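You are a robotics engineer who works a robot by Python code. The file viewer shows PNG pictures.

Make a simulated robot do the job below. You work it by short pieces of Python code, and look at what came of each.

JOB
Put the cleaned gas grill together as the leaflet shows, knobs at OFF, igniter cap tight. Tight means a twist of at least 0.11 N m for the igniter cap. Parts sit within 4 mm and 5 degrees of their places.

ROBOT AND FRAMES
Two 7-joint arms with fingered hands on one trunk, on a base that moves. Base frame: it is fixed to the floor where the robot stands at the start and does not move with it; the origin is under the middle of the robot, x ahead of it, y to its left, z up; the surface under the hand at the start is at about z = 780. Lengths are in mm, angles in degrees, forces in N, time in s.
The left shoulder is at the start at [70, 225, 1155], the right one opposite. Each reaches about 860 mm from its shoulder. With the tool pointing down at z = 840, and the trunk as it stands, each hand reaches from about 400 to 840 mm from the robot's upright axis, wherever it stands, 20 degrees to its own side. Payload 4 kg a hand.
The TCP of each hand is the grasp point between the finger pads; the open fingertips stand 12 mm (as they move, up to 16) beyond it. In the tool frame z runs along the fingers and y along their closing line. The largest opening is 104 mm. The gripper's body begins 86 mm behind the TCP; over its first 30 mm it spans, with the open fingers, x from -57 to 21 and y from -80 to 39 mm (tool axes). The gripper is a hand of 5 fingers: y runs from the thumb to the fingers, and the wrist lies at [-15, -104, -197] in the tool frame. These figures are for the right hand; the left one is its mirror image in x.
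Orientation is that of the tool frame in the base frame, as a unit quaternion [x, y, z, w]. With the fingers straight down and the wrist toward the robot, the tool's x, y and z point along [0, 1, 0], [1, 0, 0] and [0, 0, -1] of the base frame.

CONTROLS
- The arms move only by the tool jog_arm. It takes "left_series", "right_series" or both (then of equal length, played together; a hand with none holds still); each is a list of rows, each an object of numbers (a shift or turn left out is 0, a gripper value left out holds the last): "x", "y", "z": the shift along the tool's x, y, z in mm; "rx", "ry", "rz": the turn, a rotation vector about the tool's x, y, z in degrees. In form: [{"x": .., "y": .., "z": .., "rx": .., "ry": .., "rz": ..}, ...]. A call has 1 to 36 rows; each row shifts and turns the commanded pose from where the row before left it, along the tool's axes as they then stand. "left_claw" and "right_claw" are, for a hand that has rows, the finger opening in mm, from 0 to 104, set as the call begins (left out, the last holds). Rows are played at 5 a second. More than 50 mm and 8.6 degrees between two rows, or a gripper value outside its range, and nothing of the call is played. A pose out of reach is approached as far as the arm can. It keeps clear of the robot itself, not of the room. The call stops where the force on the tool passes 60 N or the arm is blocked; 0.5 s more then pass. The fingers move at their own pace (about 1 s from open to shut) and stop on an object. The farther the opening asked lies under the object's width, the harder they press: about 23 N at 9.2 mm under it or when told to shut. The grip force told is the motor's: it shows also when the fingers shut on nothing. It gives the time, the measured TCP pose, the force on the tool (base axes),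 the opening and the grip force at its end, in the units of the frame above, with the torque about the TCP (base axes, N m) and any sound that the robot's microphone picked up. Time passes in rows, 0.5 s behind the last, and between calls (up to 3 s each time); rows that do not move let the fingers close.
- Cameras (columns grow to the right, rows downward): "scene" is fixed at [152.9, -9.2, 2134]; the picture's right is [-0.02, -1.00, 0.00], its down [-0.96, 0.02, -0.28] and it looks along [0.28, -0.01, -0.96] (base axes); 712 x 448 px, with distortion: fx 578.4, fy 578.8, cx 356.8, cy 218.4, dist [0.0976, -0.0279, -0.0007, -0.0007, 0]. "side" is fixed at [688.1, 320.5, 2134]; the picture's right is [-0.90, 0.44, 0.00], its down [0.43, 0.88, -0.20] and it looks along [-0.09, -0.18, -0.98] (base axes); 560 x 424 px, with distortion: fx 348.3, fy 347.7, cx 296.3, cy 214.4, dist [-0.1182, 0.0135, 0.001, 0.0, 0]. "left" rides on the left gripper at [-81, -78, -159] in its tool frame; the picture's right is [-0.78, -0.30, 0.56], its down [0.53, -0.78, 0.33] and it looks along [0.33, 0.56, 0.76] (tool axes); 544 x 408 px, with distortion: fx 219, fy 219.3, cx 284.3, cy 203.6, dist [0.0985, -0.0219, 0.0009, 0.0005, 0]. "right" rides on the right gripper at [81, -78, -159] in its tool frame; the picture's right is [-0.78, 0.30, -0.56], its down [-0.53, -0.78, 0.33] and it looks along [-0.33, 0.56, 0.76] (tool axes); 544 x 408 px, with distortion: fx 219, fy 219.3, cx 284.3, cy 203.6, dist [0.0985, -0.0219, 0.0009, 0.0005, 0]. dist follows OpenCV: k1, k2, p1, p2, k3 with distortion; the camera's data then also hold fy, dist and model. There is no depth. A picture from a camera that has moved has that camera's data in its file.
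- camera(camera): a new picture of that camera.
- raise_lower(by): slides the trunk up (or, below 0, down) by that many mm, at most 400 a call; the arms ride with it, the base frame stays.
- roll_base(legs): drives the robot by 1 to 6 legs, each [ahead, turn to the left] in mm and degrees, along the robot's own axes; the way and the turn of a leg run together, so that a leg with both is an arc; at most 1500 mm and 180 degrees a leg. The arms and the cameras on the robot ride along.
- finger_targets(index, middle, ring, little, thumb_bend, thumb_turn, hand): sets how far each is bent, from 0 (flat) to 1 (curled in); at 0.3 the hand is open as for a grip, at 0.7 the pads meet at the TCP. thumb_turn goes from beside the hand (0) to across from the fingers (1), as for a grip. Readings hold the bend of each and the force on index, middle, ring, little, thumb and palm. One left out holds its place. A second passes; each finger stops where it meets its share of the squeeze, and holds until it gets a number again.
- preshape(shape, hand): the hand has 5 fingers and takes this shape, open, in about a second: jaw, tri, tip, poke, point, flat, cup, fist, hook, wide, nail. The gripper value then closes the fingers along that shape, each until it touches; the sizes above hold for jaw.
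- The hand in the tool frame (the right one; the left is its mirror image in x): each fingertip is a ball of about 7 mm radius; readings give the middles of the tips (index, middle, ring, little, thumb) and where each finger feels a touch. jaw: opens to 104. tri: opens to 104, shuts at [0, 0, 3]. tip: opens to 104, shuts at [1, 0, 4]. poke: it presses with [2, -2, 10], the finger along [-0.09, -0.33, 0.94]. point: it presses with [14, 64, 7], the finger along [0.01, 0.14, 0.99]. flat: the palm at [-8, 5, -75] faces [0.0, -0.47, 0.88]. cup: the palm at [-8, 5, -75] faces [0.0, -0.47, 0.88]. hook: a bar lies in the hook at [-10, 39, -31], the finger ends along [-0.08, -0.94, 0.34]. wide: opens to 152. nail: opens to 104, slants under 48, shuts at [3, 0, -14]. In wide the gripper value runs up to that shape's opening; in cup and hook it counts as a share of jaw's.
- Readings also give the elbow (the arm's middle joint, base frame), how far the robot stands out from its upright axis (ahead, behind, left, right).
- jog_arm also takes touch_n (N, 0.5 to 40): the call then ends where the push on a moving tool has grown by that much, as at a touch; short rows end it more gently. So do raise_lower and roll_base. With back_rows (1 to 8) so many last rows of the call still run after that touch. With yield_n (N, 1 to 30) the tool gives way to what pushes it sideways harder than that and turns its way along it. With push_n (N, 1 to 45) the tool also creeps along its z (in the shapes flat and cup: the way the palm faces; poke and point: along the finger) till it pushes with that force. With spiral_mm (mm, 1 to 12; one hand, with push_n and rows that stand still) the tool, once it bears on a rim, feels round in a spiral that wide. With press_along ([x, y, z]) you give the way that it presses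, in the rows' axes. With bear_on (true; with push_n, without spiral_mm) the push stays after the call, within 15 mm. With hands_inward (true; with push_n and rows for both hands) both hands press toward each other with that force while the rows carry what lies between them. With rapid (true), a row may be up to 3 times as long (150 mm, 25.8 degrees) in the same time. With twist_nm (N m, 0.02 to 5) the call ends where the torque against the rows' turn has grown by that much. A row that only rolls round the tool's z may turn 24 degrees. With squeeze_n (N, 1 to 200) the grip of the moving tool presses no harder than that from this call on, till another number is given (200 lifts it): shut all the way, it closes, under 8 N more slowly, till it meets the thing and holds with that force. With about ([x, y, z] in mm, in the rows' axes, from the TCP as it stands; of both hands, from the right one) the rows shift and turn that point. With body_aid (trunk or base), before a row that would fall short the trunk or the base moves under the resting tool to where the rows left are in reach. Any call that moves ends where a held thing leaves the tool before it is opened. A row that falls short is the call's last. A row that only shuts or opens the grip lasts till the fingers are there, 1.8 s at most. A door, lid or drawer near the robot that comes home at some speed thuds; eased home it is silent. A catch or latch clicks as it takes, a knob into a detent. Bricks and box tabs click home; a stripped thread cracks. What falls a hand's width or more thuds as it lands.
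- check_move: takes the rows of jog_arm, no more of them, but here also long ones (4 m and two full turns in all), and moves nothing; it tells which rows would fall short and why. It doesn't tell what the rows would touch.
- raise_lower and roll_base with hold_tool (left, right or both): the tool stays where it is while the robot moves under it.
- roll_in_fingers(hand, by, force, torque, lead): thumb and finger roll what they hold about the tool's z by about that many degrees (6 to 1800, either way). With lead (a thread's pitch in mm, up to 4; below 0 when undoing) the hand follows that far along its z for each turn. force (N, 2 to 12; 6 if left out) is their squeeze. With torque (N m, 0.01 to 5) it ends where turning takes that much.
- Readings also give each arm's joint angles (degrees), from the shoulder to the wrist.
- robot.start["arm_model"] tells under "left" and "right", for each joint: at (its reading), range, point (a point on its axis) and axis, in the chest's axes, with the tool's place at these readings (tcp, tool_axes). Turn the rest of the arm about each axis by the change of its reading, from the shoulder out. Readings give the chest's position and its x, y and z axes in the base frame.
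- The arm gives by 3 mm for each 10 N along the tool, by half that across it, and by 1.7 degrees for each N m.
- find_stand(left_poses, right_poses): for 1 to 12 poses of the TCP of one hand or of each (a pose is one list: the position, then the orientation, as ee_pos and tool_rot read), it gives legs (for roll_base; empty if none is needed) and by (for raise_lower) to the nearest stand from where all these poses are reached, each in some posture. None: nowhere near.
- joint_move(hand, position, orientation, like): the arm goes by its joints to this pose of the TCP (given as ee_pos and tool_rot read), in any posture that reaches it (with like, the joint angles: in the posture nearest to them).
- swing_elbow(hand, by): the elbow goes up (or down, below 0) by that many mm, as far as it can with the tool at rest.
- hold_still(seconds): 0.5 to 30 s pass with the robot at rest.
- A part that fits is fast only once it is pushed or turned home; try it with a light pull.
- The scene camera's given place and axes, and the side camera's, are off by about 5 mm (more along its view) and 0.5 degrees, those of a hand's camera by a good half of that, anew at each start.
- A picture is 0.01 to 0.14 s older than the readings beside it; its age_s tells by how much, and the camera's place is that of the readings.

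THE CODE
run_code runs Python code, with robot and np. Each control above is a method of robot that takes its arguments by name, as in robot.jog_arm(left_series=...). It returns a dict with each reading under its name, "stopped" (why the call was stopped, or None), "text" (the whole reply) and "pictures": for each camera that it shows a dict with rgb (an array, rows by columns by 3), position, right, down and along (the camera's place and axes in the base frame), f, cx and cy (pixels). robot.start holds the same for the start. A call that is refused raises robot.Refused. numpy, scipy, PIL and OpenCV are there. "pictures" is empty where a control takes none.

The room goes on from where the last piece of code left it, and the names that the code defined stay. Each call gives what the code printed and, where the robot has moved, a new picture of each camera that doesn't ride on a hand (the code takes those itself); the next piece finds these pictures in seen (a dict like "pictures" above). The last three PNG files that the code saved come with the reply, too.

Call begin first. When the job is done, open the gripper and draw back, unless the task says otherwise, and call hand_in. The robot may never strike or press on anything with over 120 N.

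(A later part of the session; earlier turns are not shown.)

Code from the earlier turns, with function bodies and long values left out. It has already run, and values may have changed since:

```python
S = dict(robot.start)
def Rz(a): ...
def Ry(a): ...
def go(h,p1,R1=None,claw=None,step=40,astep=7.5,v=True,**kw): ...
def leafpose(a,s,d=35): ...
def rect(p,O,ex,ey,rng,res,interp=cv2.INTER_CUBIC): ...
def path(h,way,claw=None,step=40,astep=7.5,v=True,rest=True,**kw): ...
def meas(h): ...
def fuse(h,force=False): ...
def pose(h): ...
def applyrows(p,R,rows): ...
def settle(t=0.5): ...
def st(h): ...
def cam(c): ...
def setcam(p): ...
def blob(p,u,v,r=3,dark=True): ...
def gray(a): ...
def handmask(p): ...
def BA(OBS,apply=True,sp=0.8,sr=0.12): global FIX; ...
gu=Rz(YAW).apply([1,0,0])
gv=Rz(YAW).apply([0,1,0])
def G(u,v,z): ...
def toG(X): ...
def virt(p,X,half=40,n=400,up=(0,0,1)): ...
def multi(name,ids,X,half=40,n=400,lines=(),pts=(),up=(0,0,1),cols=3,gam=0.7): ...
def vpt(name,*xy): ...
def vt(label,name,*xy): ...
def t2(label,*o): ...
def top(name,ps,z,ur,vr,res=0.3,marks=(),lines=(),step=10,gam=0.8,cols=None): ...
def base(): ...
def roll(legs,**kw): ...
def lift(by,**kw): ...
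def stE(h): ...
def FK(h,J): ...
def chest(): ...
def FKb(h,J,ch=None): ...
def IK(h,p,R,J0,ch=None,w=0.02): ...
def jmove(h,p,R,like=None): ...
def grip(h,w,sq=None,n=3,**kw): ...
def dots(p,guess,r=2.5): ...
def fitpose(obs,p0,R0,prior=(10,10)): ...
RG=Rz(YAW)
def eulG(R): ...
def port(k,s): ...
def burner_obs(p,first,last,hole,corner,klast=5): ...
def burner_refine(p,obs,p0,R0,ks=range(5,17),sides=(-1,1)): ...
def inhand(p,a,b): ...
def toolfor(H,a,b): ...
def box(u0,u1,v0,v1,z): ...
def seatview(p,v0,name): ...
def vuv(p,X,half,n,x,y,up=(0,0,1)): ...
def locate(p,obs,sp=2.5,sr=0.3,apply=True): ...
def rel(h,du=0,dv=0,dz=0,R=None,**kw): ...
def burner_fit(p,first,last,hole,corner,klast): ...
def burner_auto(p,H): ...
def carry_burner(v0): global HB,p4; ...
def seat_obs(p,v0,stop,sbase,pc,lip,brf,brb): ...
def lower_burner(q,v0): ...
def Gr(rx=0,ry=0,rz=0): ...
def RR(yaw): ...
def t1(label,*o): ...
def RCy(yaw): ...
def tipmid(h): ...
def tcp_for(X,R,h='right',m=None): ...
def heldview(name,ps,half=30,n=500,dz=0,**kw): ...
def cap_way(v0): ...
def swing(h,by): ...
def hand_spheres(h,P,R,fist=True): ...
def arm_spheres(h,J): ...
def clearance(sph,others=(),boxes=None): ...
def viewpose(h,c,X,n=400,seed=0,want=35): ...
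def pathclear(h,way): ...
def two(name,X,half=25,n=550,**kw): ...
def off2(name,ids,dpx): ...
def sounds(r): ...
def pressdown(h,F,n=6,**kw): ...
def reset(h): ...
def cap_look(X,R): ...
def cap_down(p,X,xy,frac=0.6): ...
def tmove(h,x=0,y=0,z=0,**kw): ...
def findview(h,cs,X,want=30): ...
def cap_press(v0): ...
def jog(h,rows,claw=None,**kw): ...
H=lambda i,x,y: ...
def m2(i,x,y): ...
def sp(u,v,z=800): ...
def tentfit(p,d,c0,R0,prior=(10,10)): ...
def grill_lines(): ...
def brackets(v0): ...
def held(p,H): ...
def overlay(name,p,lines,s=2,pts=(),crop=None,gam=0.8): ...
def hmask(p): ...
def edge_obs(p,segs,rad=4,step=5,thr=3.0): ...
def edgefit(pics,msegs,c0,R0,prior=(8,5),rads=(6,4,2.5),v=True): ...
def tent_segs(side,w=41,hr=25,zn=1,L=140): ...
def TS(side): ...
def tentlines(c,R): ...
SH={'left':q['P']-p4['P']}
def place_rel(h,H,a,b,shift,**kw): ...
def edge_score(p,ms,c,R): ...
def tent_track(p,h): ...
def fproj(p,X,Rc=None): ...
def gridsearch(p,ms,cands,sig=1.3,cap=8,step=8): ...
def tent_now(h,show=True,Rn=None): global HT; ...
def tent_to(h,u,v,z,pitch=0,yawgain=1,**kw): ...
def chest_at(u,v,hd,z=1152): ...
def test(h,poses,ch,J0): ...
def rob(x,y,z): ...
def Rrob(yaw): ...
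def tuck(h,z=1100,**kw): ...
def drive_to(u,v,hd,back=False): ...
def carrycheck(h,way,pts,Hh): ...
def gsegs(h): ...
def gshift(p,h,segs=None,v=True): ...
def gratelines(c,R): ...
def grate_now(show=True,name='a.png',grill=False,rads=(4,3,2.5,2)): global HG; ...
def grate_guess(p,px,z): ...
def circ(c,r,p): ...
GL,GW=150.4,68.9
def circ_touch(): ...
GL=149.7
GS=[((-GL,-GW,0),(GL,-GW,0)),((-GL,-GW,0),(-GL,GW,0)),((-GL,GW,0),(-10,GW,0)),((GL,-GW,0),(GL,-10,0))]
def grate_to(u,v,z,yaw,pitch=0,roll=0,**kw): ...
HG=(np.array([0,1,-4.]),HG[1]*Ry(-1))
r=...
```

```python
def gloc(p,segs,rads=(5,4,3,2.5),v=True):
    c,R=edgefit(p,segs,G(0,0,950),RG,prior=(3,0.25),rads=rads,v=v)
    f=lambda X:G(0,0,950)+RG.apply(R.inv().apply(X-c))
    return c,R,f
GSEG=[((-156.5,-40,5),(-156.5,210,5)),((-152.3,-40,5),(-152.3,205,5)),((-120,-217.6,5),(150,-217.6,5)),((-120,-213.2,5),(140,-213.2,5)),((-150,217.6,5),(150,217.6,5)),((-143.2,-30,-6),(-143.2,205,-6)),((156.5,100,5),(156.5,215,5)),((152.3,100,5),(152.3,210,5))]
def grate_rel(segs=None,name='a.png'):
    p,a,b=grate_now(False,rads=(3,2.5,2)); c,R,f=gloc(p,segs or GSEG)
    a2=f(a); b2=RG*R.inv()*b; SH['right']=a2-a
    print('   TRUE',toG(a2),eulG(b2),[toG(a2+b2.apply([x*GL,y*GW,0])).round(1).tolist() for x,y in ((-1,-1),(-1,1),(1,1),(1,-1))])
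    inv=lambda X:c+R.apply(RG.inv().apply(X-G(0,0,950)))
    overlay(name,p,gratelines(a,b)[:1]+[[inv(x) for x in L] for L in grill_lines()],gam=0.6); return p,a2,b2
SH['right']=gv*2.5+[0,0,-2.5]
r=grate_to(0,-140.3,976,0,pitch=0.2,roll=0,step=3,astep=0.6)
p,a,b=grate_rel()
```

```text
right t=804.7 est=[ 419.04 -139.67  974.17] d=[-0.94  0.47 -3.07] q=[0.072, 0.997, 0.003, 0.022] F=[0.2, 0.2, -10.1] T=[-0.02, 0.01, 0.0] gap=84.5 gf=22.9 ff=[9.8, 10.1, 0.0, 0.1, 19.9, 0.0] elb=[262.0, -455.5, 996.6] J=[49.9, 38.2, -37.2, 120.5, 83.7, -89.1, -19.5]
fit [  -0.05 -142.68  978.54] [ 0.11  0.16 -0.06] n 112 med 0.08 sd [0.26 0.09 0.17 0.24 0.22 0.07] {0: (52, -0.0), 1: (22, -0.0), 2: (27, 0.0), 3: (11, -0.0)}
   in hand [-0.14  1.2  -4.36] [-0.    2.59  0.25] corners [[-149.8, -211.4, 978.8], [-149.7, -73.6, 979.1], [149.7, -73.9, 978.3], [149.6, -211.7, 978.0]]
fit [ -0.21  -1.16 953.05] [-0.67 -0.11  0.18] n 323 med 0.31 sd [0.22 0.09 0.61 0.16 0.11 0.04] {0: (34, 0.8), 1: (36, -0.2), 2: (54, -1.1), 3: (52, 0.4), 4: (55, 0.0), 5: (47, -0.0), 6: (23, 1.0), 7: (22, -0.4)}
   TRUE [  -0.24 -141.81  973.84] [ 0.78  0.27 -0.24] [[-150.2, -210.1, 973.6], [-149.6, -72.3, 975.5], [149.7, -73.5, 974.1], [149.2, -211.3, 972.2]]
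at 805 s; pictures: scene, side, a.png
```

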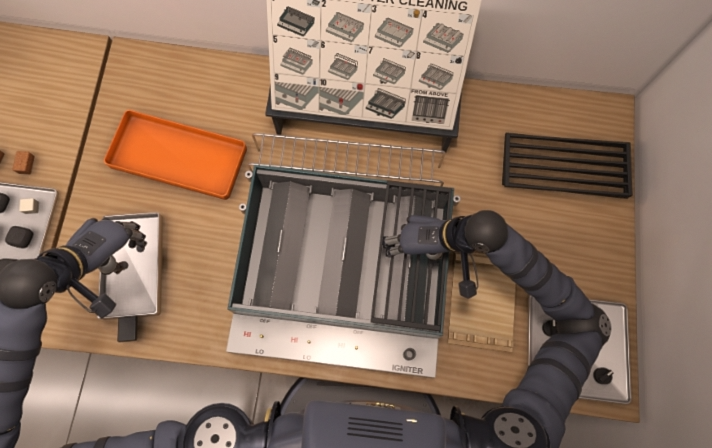

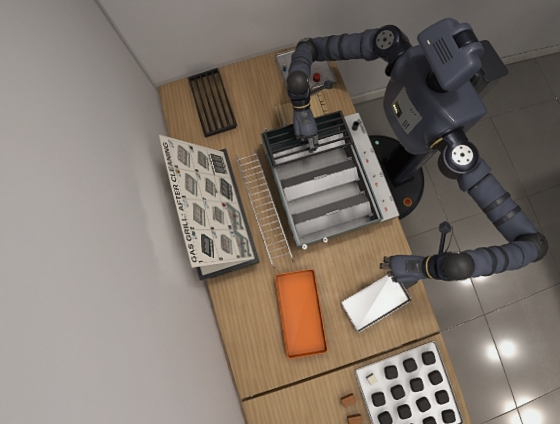

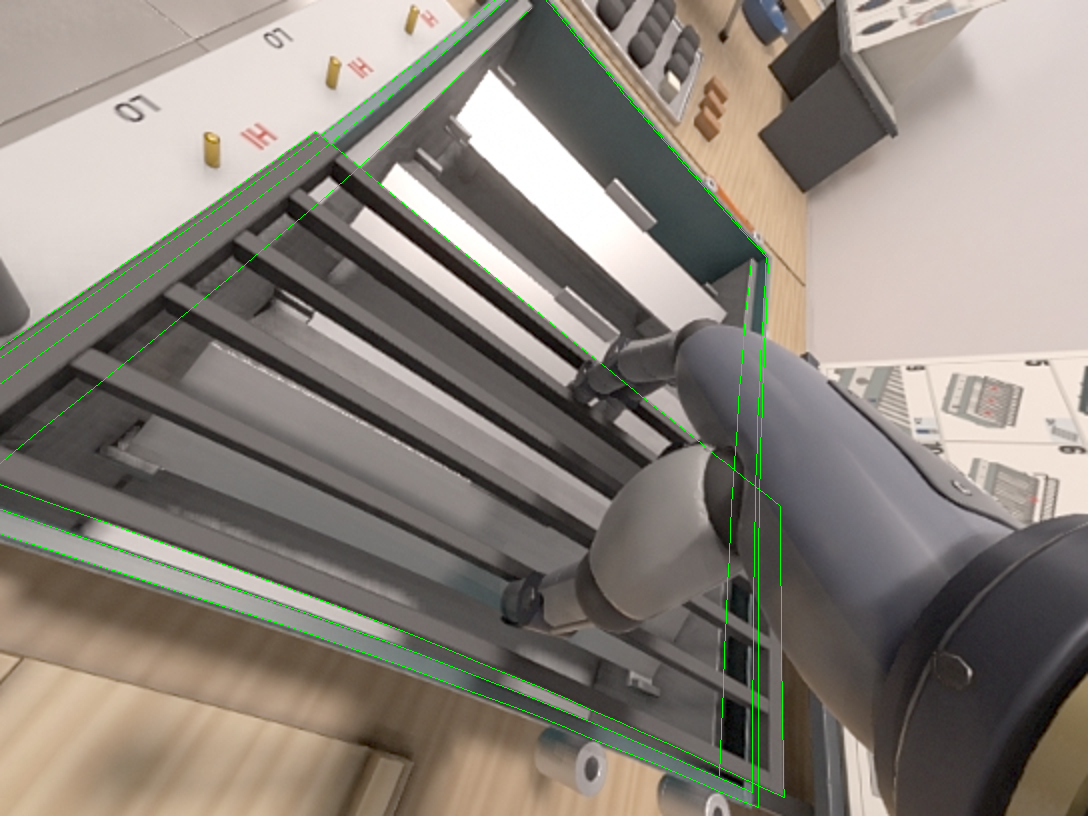

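```python
r=grate_to(0,-140.4,961.5,0.1,pitch=0.1,roll=-0.3,step=2,astep=0.6,touch_n=4); print(sounds(r))
p,a,b=grate_rel()
```

```text
right t=807.0 est=[ 419.47 -138.34  961.84] d=[ 0.03  1.04 -3.64] q=[0.073, 0.997, -0.001, 0.021] F=[0.1, 1.0, -10.4] T=[-0.01, 0.01, 0.0] gap=84.1 gf=22.8 ff=[10.3, 11.3, 0.0, 0.0, 21.6, 0.0] elb=[258.8, -453.9, 989.5] J=[48.7, 38.1, -38.3, 120.2, 82.0, -88.2, -20.2]
[]
fit [  -0.   -140.78  966.49] [-0.29  0.26  0.2 ] n 113 med 0.13 sd [0.27 0.1  0.19 0.25 0.22 0.07] {0: (54, -0.0), 1: (22, 0.0), 2: (27, -0.0), 3: (10, -0.0)}
   in hand [ 0.04  1.7  -4.65] [0.03 2.75 0.36] corners [[-149.5, -210.2, 967.5], [-149.9, -72.4, 966.8], [149.4, -71.3, 965.5], [149.9, -209.1, 966.2]]
fit [ -0.9   -1.78 954.09] [-0.54 -0.2   0.35] n 285 med 0.39 sd [0.25 0.09 0.62 0.17 0.12 0.04] {0: (24, 1.0), 1: (26, -0.3), 2: (49, -1.2), 3: (52, 0.4), 4: (52, 0.1), 5: (37, -0.0), 6: (23, 1.3), 7: (22, -0.2)}
   TRUE [   0.09 -139.11  961.08] [ 0.25  0.46 -0.14] [[-149.8, -207.6, 962.0], [-149.4, -69.8, 962.6], [150.0, -70.6, 960.2], [149.6, -208.4, 959.6]]
at 807 s; pictures: scene, side, a.png
```

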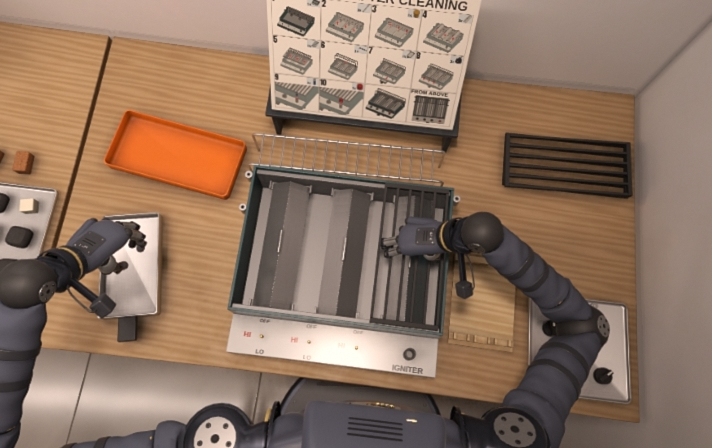

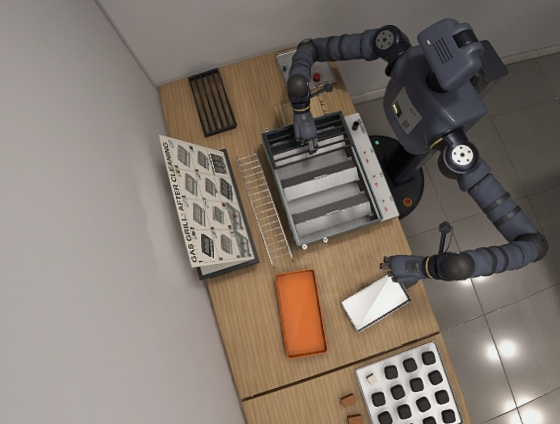

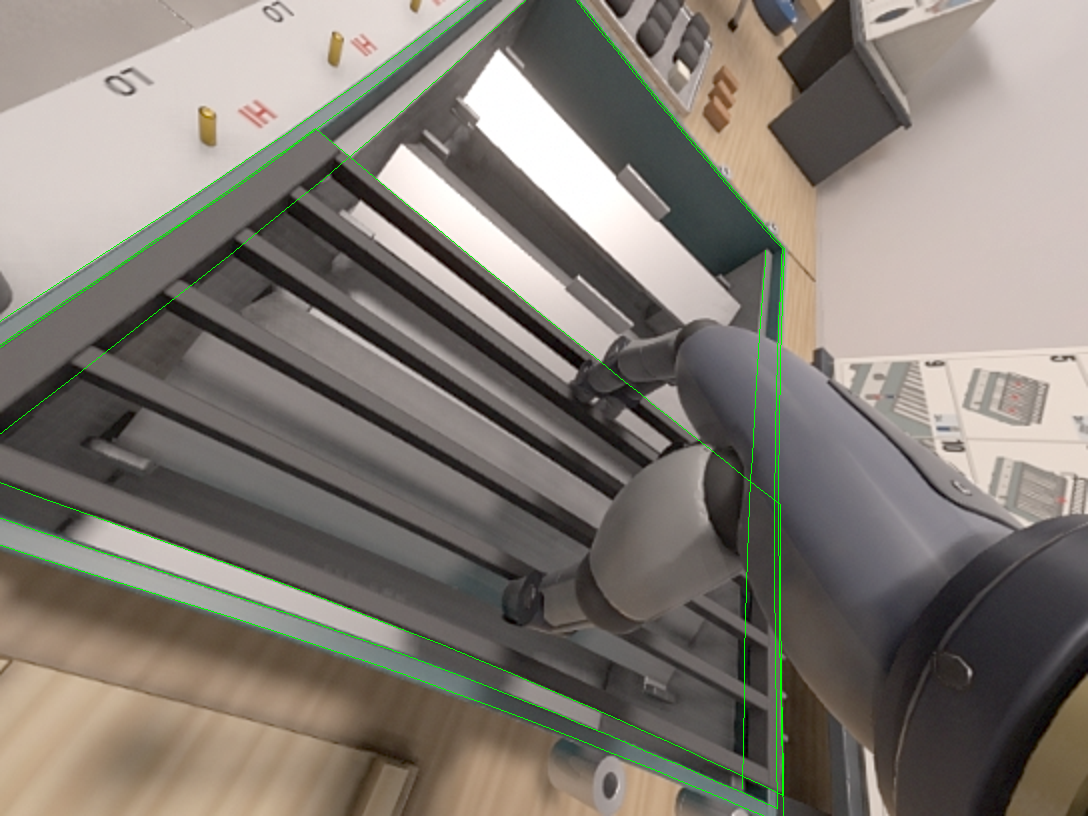

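```python
r=rel('right',0,-1.3,-1,step=2,v=False)
r=rel('right',0,0,-11,step=1.5,touch_n=9); print(sounds(r))
p,a,b=grate_rel()
```

```text
right t=810.5 est=[ 419.29 -139.62  949.84] d=[-0.89  2.82 -0.94] q=[0.073, 0.997, -0.001, 0.021] F=[0.6, -0.4, -5.5] T=[0.08, -0.04, 0.0] gap=83.6 gf=23.4 ff=[9.9, 11.5, 0.0, 0.0, 21.4, 0.0] elb=[253.0, -456.8, 985.6] J=[47.2, 38.5, -38.5, 120.2, 81.2, -87.0, -21.3]
[]
fit [   0.35 -142.05  955.55] [-0.56 -0.14  0.28] n 115 med 0.22 sd [0.27 0.1  0.18 0.25 0.23 0.05] {0: (55, 0.0), 1: (22, 0.0), 2: (27, -0.1), 3: (11, -0.1)}
   in hand [-0.36  1.72 -5.69] [-0.28  2.39  0.44] corners [[-149.0, -211.7, 955.8], [-149.7, -73.9, 954.5], [149.7, -72.4, 955.3], [150.4, -210.2, 956.6]]
fit [ -2.05   2.37 949.17] [-0.53 -0.41  0.3 ] n 268 med 0.27 sd [0.31 0.12 0.65 0.16 0.13 0.04] {0: (17, 1.4), 1: (20, -0.0), 2: (53, 0.2), 3: (52, -0.3), 4: (50, -0.0), 5: (31, -0.0), 6: (23, 0.4), 7: (22, -1.1)}
   TRUE [   1.7  -144.48  955.03] [-0.03  0.27 -0.01] [[-148.0, -213.3, 955.8], [-148.0, -75.5, 955.7], [151.4, -75.6, 954.3], [151.4, -213.4, 954.4]]
at 811 s; pictures: scene, side, a.png
```

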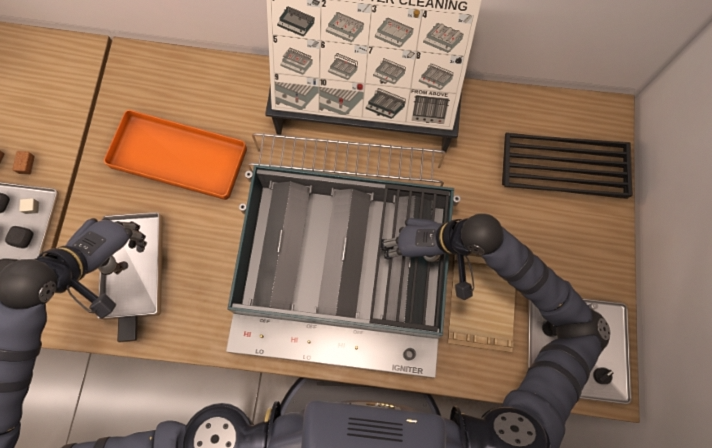

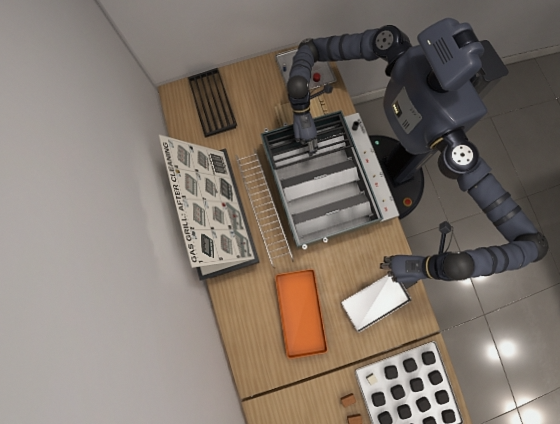

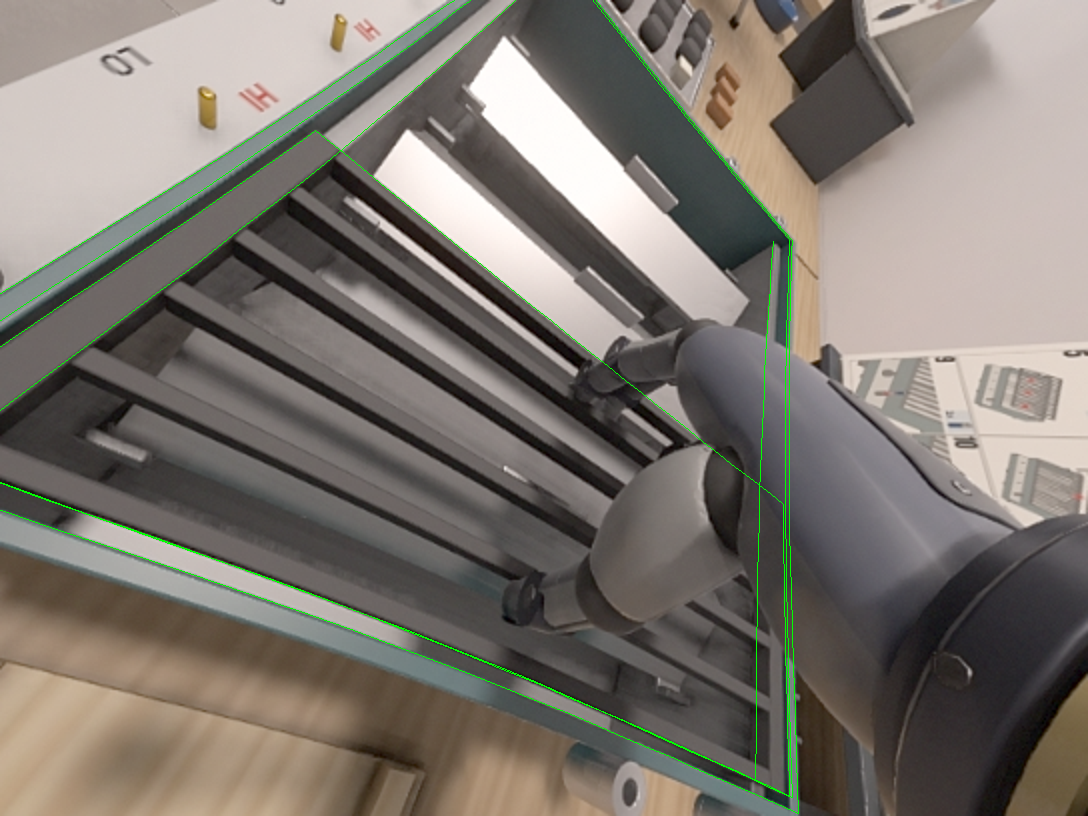

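```python
r=rel('right',0,0,-1.8,step=1)
r=grip('right',90); print(sounds(r)); circ_touch(); reset('right')
r=rel('right',0,0,30,step=4); print(sounds(r))
p=cam('right'); SH['right']=np.zeros(3)
a,b=edgefit(p,GS,G(0,-140.5,956),RG,prior=(3,0.5),rads=(4,3,2.5,2))
top('b.png',[p],955.5,(-165,165),(-235,-60),res=0.3,gam=0.5,lines=[[(-152.3,-213.2),(152.3,-213.2),(152.3,0),(-152.3,0),(-152.3,-213.2)]])
overlay('a.png',p,gratelines(a,b)[:1],gam=0.55)
```

```text
right t=811.5 est=[ 419.29 -139.62  948.04] d=[-1.19  2.82  0.56] q=[0.074, 0.997, 0.0, 0.022] F=[0.8, -0.6, -3.5] T=[0.12, -0.02, -0.05] gap=83.3 gf=23.5 ff=[9.9, 11.4, 0.0, 0.1, 21.2, 0.0] elb=[253.0, -456.8, 985.6] J=[47.2, 38.6, -38.5, 120.3, 81.1, -87.0, -21.3]
right t=815.2 est=[ 419.29 -139.62  948.04] d=[-0.89  2.52  0.36] q=[0.073, 0.997, -0.001, 0.022] F=[0.6, 2.6, -0.5] T=[0.0, 0.01, -0.01] gap=88.5 gf=0.0 ff=[1.4, 0.5, 0.0, 0.0, 0.0, 0.1] elb=[253.3, -459.8, 984.5] J=[47.1, 38.6, -38.5, 120.3, 81.2, -86.9, -21.4]
   tips [[8.4, 50.7, 4.6], [-7.2, 50.1, 5.3], [-25.3, -3.9, -64.7], [-36.5, -5.9, -70.6], [0.3, -48.5, 3.4]]
[]
   touch [[9.8, 44.3, -1.4], [-9.1, 45.1, 4.8], None, None, None] tips [[8.4, 50.7, 4.6], [-7.2, 50.1, 5.3], [0.3, -48.5, 3.4]] F [0.6, 2.6, -0.5]
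right t=817.8 est=[ 418.09 -137.18  975.87] d=[-0.19  0.28 -2.47] q=[0.073, 0.997, 0.0, 0.021] F=[0.2, 0.0, -0.5] T=[0.02, 0.01, -0.01] gap=93.6 gf=0.1 ff=[0.0, 0.0, 0.0, 0.1, 0.0, 0.0] elb=[265.1, -455.0, 998.7] J=[50.5, 37.9, -37.6, 120.2, 83.6, -89.3, -19.2]
   err [ 0.21 -0.31  2.68]
[]
fit [  -1.51 -140.3   957.33] [-0.46 -0.33  0.05] n 117 med 0.22 sd [0.27 0.11 0.21 0.29 0.26 0.06] {0: (56, 0.0), 1: (23, 0.0), 2: (27, -0.1), 3: (11, -0.1)}
at 818 s; pictures: scene, side, b.png, a.png
```

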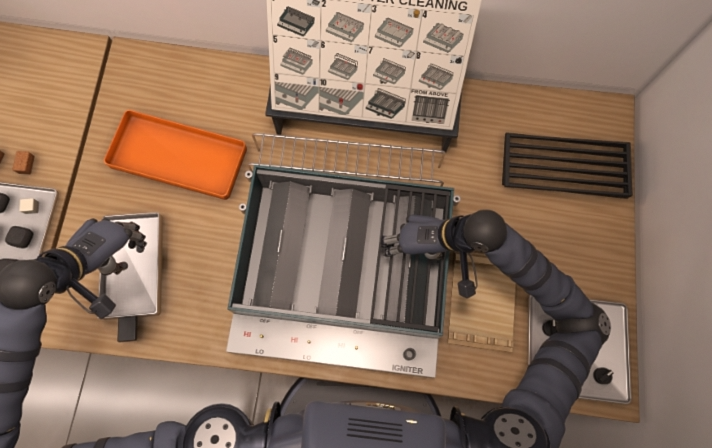

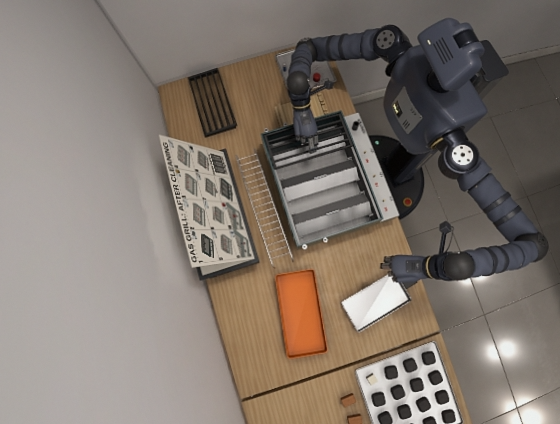

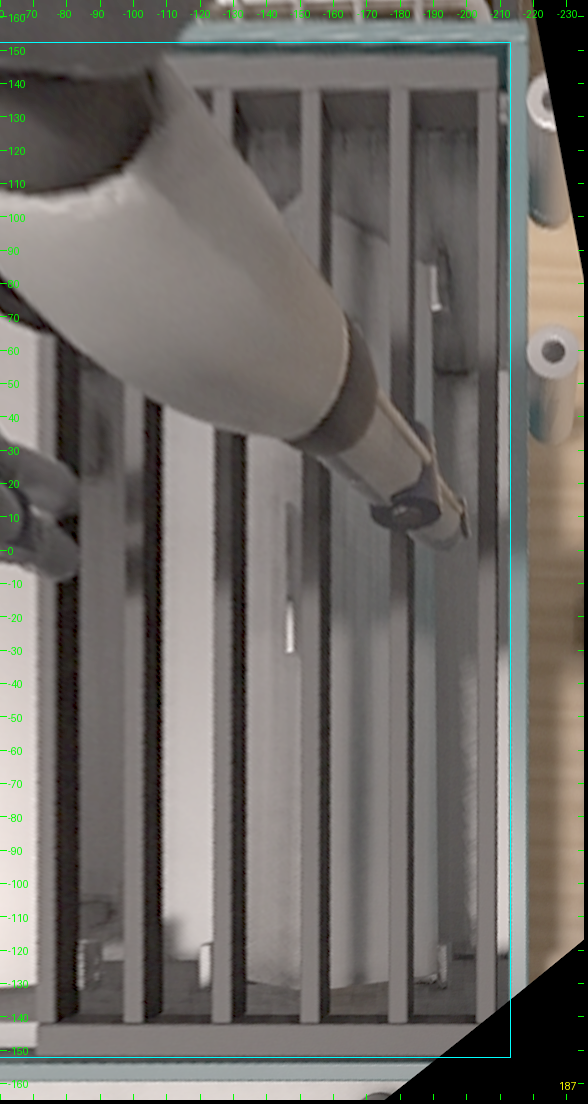

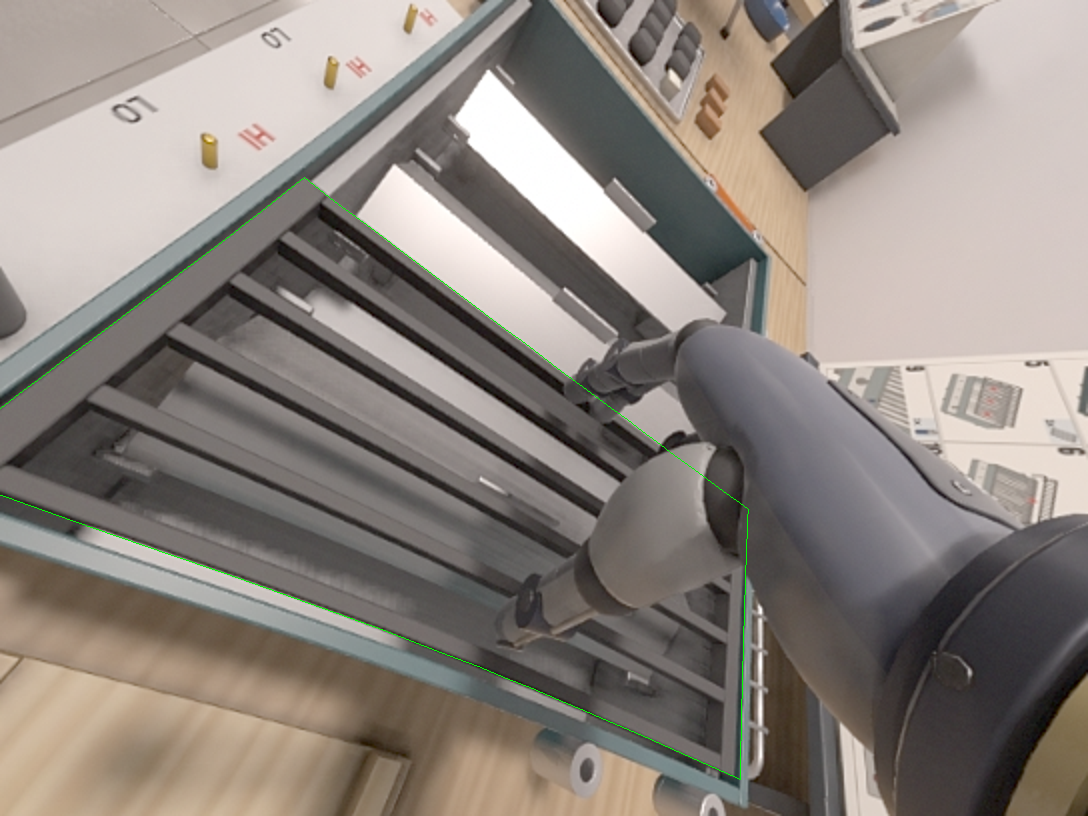

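```python
path('right',[(G(0,-140,1005),RR(90)),(G(110,-265,1005),RR(45)),(G(245,-425,985),RR(9)),(G(300,-505,850),RR(1.5))],step=30,astep=6); stE('right')
p=cam('right')
top('b.png',[p],803,(215,395),(-675,-345),res=0.3,gam=0.5,cols=1)
overlay('a.png',p,[],gam=0.55)
```

```text
right t=823.5 est=[ 667.96 -538.14  849.83] d=[ 1.14  0.44 -0.13] q=[0.745, 0.667, 0.001, 0.002] F=[-0.1, -0.4, 0.8] T=[0.03, 0.02, -0.03] gap=93.3 gf=0.1 ff=[0.0, 0.1, 0.0, 0.0, 0.1, 0.0] elb=[260.1, -475.0, 1022.7] J=[54.0, 42.1, -30.6, 51.8, 51.2, -59.6, -3.6]
   elbow G [-111.17 -497.9  1022.7 ] out [769.0, 270.0, 613.0, 546.0]
at 824 s; pictures: scene, side, b.png, a.png
```

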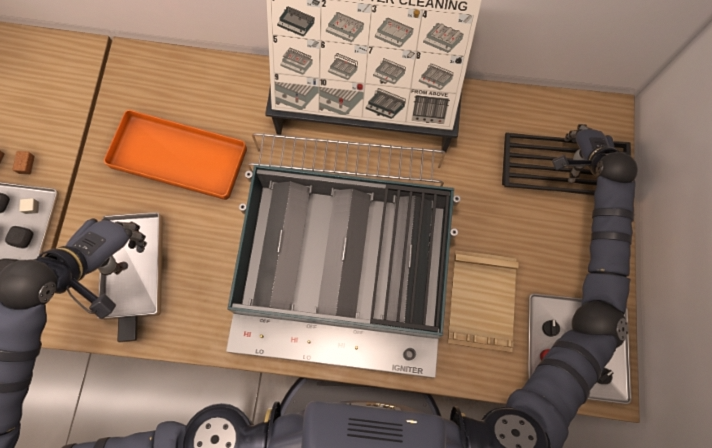

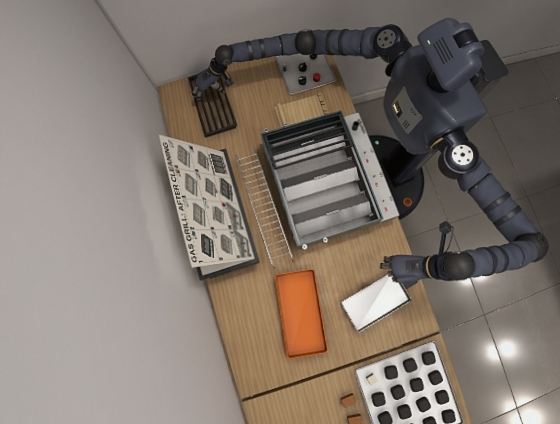

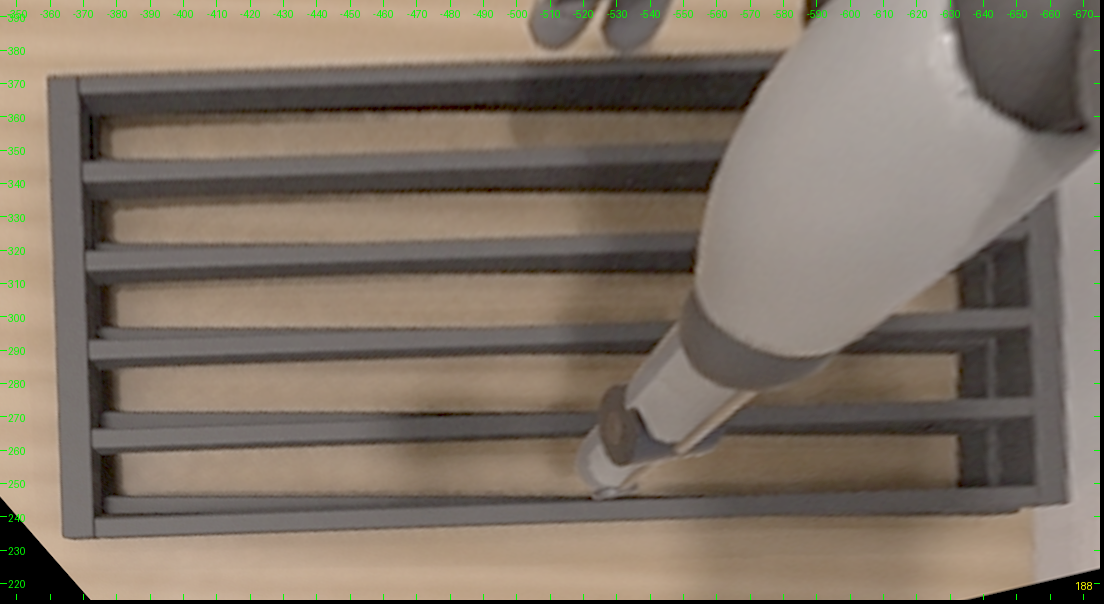

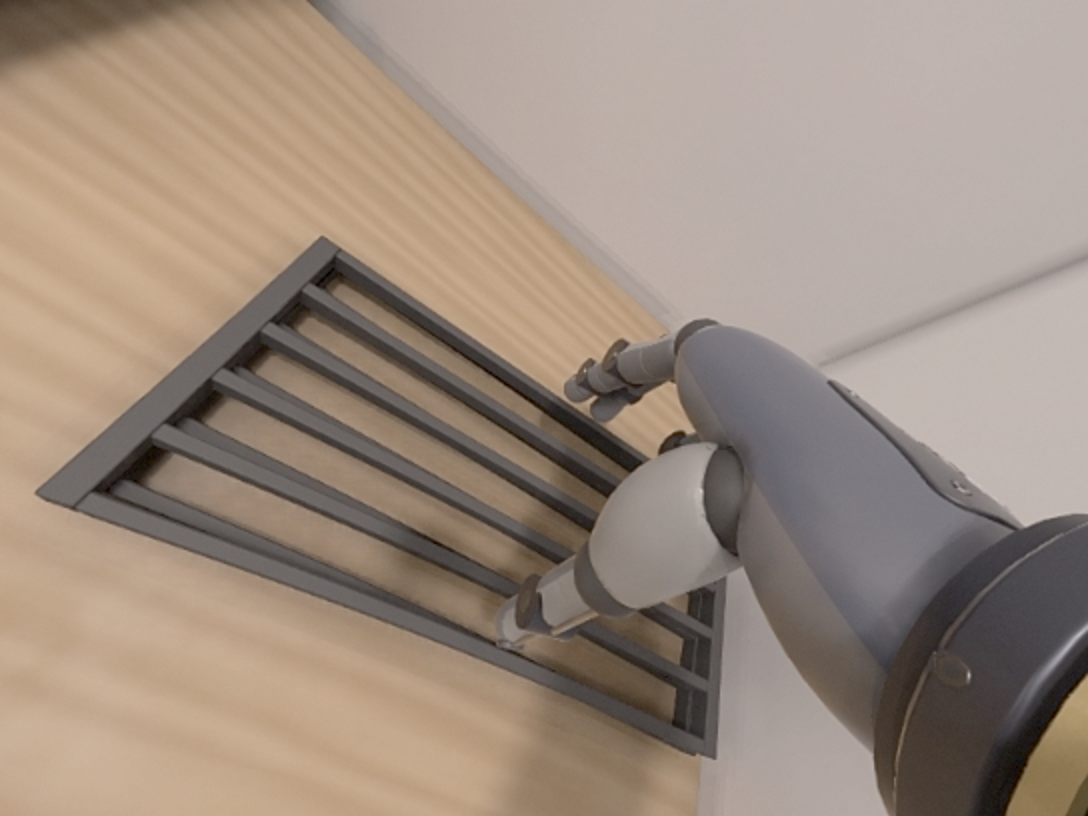

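```python
c,R=grate_guess(p,[(322,236),(36,493),(715,757)],803.5)
a,b=edgefit(p,GS,c,R,prior=(3,0.5),rads=(3,2.5,2))
g=toG(a); e=eulG(b); grip('right',90)
go('right',G(g[0],g[1],g[2]+18),RR(e[2]+90),step=15); p=cam('right')
a,b=edgefit(p,GS,a,b,prior=(3,0.5),rads=(3,2.5,2)); d=p['R'].inv().apply(a-p['P']); print(d)
P,R=pose('right')
r=go('right',P+R.apply([d[0],d[1]+0.3,d[2]+2.6]),R,step=2.5,touch_n=4); print(sounds(r))
p=cam('right'); HG=inhand(p,a,b); p,a,b=grate_now(rads=(3,2.5,2)); circ_touch()
```

```text
137.61285581932285 300.36929288951774
fit [ 306.65 -511.53  805.31] [  0.16   0.06 -88.14] n 123 med 0.07 sd [0.1  0.24 0.22 0.24 0.27 0.06] {0: (59, 0.0), 1: (27, 0.0), 2: (26, 0.0), 3: (11, -0.0)}
right t=824.7 est=[ 667.96 -538.14  849.83] d=[ 1.24  0.34 -0.23] q=[0.745, 0.667, 0.001, 0.002] F=[-1.4, -0.6, 0.0] T=[0.0, -0.05, -0.01] gap=93.4 gf=0.0 ff=[0.1, 0.0, 0.0, 0.0, 0.0, 0.0] elb=[260.1, -475.0, 1022.7] J=[54.0, 42.1, -30.6, 51.8, 51.2, -59.6, -3.6]
   tips [[8.8, 52.4, 3.6], [-8.3, 50.7, 3.8], [-25.2, -7.3, -55.4], [-37.1, -7.2, -61.8], [-0.4, -52.9, 3.7]]
right t=826.2 est=[ 672.15 -546.01  823.02] d=[ 0.15  0.21 -0.42] q=[0.742, 0.67, 0.0, 0.001] F=[-0.5, 0.2, -0.1] T=[0.0, 0.0, 0.01] gap=93.4 gf=0.1 ff=[0.0, 0.1, 0.0, 0.1, 0.1, 0.0] elb=[269.0, -464.5, 1019.0] J=[54.6, 39.9, -30.3, 44.7, 52.5, -55.8, -8.9]
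fit [ 307.42 -510.34  804.65] [  0.2   -0.02 -88.2 ] n 117 med 0.05 sd [0.08 0.24 0.17 0.2  0.22 0.06] {0: (55, 0.0), 1: (24, -0.0), 2: (27, 0.0), 3: (11, 0.0)}
[ 1.02  0.72 18.37]
right t=828.7 est=[ 673.34 -545.97  802.29] d=[ 0.16 -1.83  0.51] q=[0.742, 0.67, 0.001, 0.001] F=[0.4, -0.1, -0.2] T=[0.0, 0.0, 0.03] gap=93.4 gf=0.1 ff=[0.1, 0.0, 0.1, 0.0, 0.1, 0.0] elb=[272.5, -459.3, 1017.9] J=[54.3, 38.3, -30.2, 40.9, 52.8, -53.0, -11.1]
[]
fit [ 306.91 -509.94  804.37] [  0.19  -0.05 -88.18] n 114 med 0.06 sd [0.08 0.26 0.15 0.2  0.23 0.06] {0: (54, 0.0), 1: (22, 0.0), 2: (27, 0.0), 3: (11, -0.0)}
   in hand [ 1.28 -0.96 -2.08] [ 0.14 -0.05 -0.13] corners [[233.3, -362.5, 804.0], [371.0, -358.1, 804.5], [380.5, -657.4, 804.7], [242.8, -661.8, 804.3]]
   touch [[9.8, 44.3, -1.4], [-9.1, 45.1, 4.8], None, None, None] tips [[8.8, 52.4, 3.6], [-8.3, 50.7, 3.8], [-0.4, -52.9, 3.7]] F [0.4, -0.1, -0.2]
at 829 s; pictures: scene, side, a.png
```

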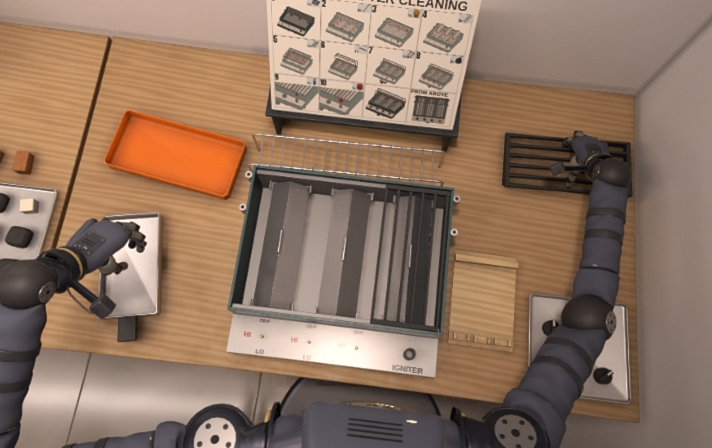

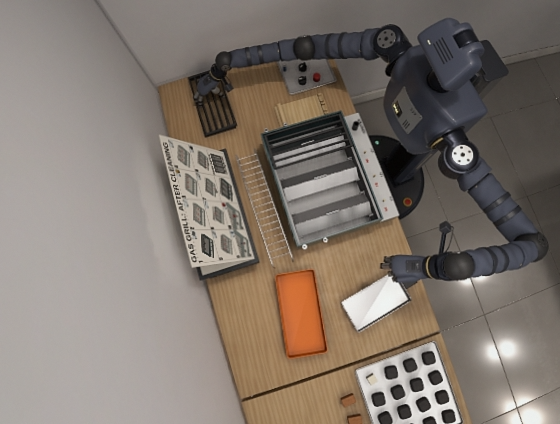

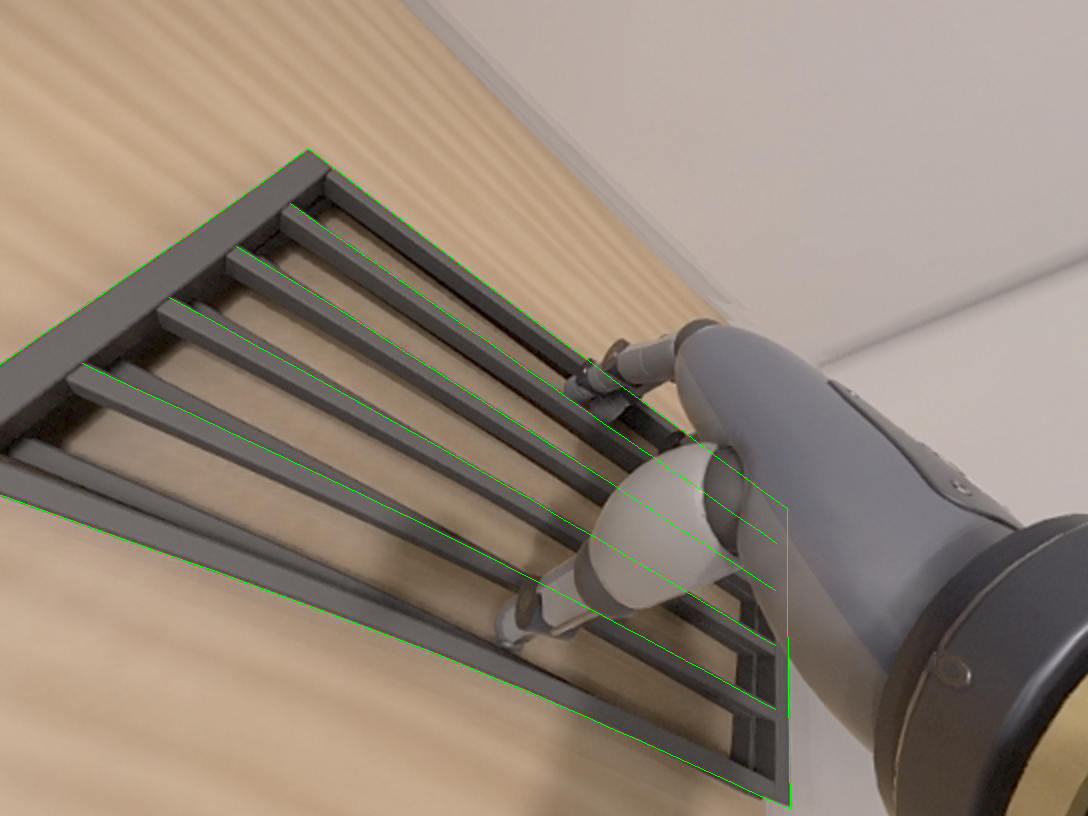

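```python
tmove('right',x=1.0,y=-0.6,z=0.3)
r=grip('right',0,200,n=5); p,a,b=grate_now(False,rads=(3,2.5,2)); circ_touch()
g0=toG(a); y0=eulG(b)[2]
r=rel('right',0,0,6,step=2); print(sounds(r))
P,R=pose('right')
r=go('right',P+gu*(306.9+3.4-g0[0])+gv*7,Rz(-89.9-y0)*R,step=2,astep=0.5); print(sounds(r))
r=rel('right',0,0,-8,step=1.5,touch_n=9); print(sounds(r))
p,a,b=grate_now(rads=(3,2.5,2)); circ_touch()
```

```text
right t=832.0 est=[ 673.22 -544.94  801.74] d=[ 1.28 -0.06 -0.84] q=[0.742, 0.67, 0.001, 0.001] F=[0.0, -0.4, 0.7] T=[-0.03, -0.05, 0.03] gap=81.8 gf=22.4 ff=[12.1, 11.5, 0.0, 0.0, 22.6, 0.1] elb=[273.5, -457.9, 1015.7] J=[54.1, 38.2, -30.2, 41.0, 52.7, -52.9, -11.0]
   tips [[8.3, 45.2, 3.9], [-7.7, 46.1, 3.5], [-25.0, -5.6, -65.3], [-37.3, -5.9, -70.9], [0.8, -48.5, 4.0]]
fit [ 306.41 -509.96  805.09] [  0.22  -0.09 -88.15] n 112 med 0.06 sd [0.08 0.26 0.16 0.2  0.24 0.06] {0: (53, 0.0), 1: (22, 0.0), 2: (27, -0.0), 3: (10, -0.0)}
   in hand [ 0.25 -1.22 -3.36] [ 0.14 -0.1  -0.13] corners [[232.7, -362.6, 804.6], [370.5, -358.1, 805.1], [380.1, -657.4, 805.6], [242.4, -661.8, 805.1]]
   touch [[9.4, 41.4, 3.8], [-7.6, 42.5, 3.7], None, None, [0.2, -43.9, 1.6]] tips [[8.3, 45.2, 3.9], [-7.7, 46.1, 3.5], [0.8, -48.5, 4.0]] F [0.0, -0.4, 0.7]
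right t=833.4 est=[ 673.22 -544.94  807.74] d=[ 2.38 -0.36 -4.24] q=[0.742, 0.67, 0.0, 0.001] F=[0.5, -0.6, -9.7] T=[-0.03, -0.01, 0.02] gap=81.6 gf=23.0 ff=[11.5, 11.3, 0.1, 0.0, 22.7, 0.0] elb=[272.6, -459.5, 1013.9] J=[54.1, 38.5, -30.2, 42.0, 52.4, -53.6, -10.3]
[]
right t=835.8 est=[ 678.04 -538.54  807.74] d=[ 2.86 -0.86  0.06] q=[0.751, 0.66, -0.001, -0.003] F=[-0.4, -0.6, -10.1] T=[-0.02, -0.02, 0.0] gap=81.6 gf=23.0 ff=[11.6, 11.2, 0.1, 0.0, 22.7, 0.0] elb=[277.2, -455.9, 1015.9] J=[55.0, 37.7, -30.7, 42.0, 50.5, -54.2, -7.1]
[]
right t=837.8 est=[ 678.04 -538.54  799.74] d=[ 1.96 -0.36  2.36] q=[0.751, 0.661, 0.001, -0.002] F=[-0.2, 0.6, -8.1] T=[0.01, -0.12, -0.01] gap=81.5 gf=23.1 ff=[11.6, 11.1, 0.0, 0.0, 22.8, 0.2] elb=[274.5, -456.3, 1014.4] J=[54.3, 37.6, -30.6, 41.8, 50.6, -53.3, -7.4]
[]
fit [ 309.72 -502.41  802.39] [  1.04  -0.67 -90.18] n 112 med 0.05 sd [0.07 0.25 0.18 0.2  0.23 0.04] {0: (53, -0.0), 1: (22, 0.0), 2: (27, 0.0), 3: (10, 0.1)}
   in hand [ 0.77 -1.81 -2.65] [ 0.87 -0.8  -0.4 ] corners [[241.3, -352.5, 799.4], [379.1, -352.9, 801.9], [378.1, -652.3, 805.4], [240.4, -651.9, 802.9]]
   touch [[9.1, 41.7, 3.2], [-7.5, 42.0, 4.2], None, None, [0.6, -44.2, 2.6]] tips [[8.3, 45.2, 3.9], [-7.7, 46.1, 3.5], [0.8, -48.5, 4.0]] F [-0.2, 0.6, -8.1]
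at 838 s; pictures: scene, side, a.png
```

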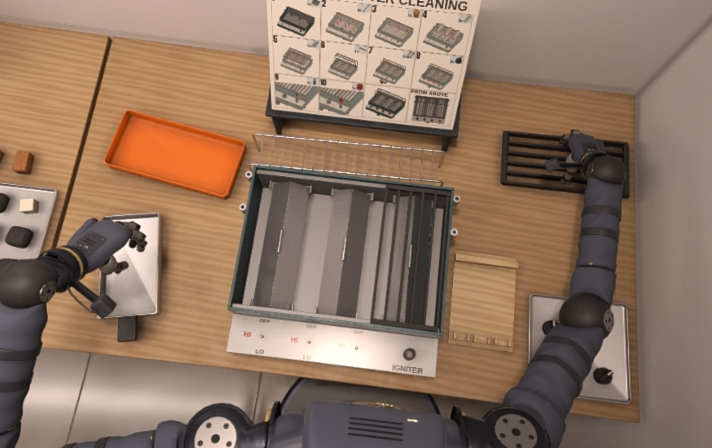

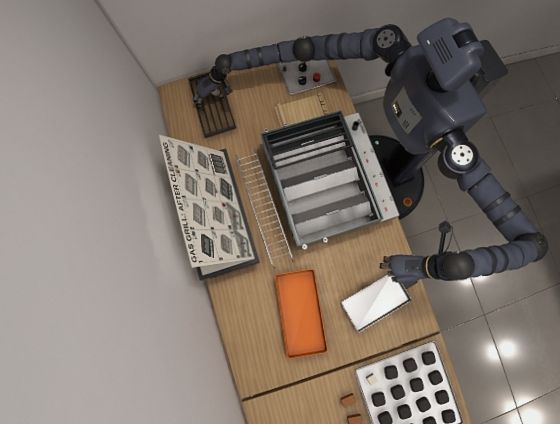

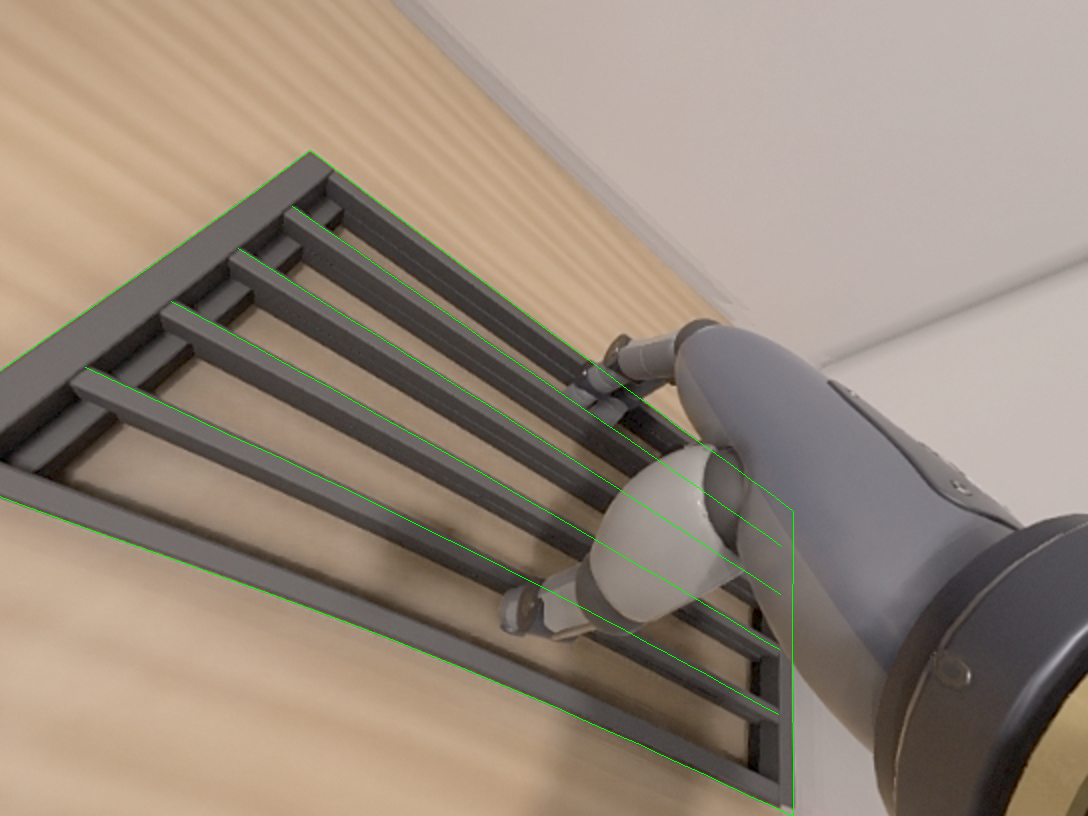

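```python
r=rel('right',0,0,-3.5,step=1.2,touch_n=8)
grip('right',88); reset('right')
p,a,b=grate_now(False,rads=(3,2.5,2)); d=HG[0]
P,R=pose('right'); S['right_touch']=None
r=go('right',P+R.apply([d[0],d[1]+0.3,d[2]+6.3]),R,step=1.5,touch_n=5); print(sounds(r)); HG=(np.array([0,0,-5.5]),HG[1])
p,a,b=grate_now(rads=(3,2.5,2)); circ_touch()
```

```text
right t=839.1 est=[ 678.04 -538.54  796.24] d=[ 1.86 -0.36  5.46] q=[0.751, 0.66, 0.001, -0.001] F=[0.6, 1.2, -0.2] T=[-0.02, -0.09, -0.02] gap=81.5 gf=23.2 ff=[12.2, 11.4, 0.0, 0.0, 22.1, 0.0] elb=[274.5, -456.3, 1014.4] J=[54.4, 37.4, -30.5, 41.3, 50.6, -53.0, -7.7]
right t=842.9 est=[ 678.05 -538.64  797.52] d=[ 0.05 -0.26  3.28] q=[0.751, 0.661, 0.0, -0.002] F=[-0.4, 0.5, -0.3] T=[0.0, -0.02, 0.04] gap=86.1 gf=0.2 ff=[0.1, 0.2, 0.1, 0.0, 0.2, 0.0] elb=[274.5, -456.3, 1014.4] J=[54.4, 37.4, -30.5, 41.3, 50.6, -53.3, -7.7]
   tips [[8.5, 49.5, 3.4], [-8.1, 49.3, 4.1], [-25.0, -5.6, -65.3], [-37.3, -5.9, -70.9], [0.1, -50.8, 2.6]]
fit [ 310.75 -502.95  803.86] [  0.79  -0.46 -89.63] n 113 med 0.07 sd [0.08 0.26 0.16 0.21 0.22 0.05] {0: (54, -0.0), 1: (22, 0.0), 2: (27, 0.0), 3: (10, -0.0)}
   in hand [ 0.59 -0.9  -3.05] [ 0.87 -0.74 -0.27] corners [[240.9, -353.7, 801.7], [378.7, -352.8, 803.6], [380.6, -652.2, 806.0], [242.8, -653.1, 804.1]]
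STOPPED stopped in row 3 (right hand): the force on the tool changed by as much as was asked; the commanded pose now lies on the row's line, as far along as the tool got
right t=844.6 est=[ 677.44 -538.07  796.77] d=[ 1.46 -1.03 -0.47] q=[0.751, 0.66, 0.005, 0.004] F=[-2.1, 1.8, 2.2] T=[-0.11, -0.21, 0.01] gap=84.8 gf=0.1 ff=[0.1, 3.5, 0.0, 0.0, 1.5, 0.0] elb=[272.7, -453.9, 1010.2] J=[53.6, 37.4, -30.2, 41.5, 50.6, -51.9, -7.8]
["stopped in row 3 (right hand): the force on the tool changed by as much as was asked; the commanded pose now lies on the row's line, as far along as the tool got"]
fit [ 309.67 -502.21  804.19] [  0.08  -0.41 -89.69] n 110 med 0.07 sd [0.08 0.26 0.17 0.2  0.22 0.05] {0: (52, -0.0), 1: (22, 0.0), 2: (27, -0.0), 3: (9, -0.0)}
   in hand [ 0.61 -1.23 -7.41] [ 0.17 -0.59 -0.32] corners [[240.0, -352.9, 803.0], [377.7, -352.1, 803.2], [379.4, -651.5, 805.4], [241.6, -652.3, 805.2]]
   touch [None, [-8.4, 64.0, -3.8], None, None, [0.1, -42.4, -1.2]] tips [[8.5, 49.5, 3.4], [-8.0, 49.1, 4.4], [0.2, -50.3, 3.0]] F [-2.1, 1.8, 2.2]
at 845 s; pictures: scene, side, a.png
```

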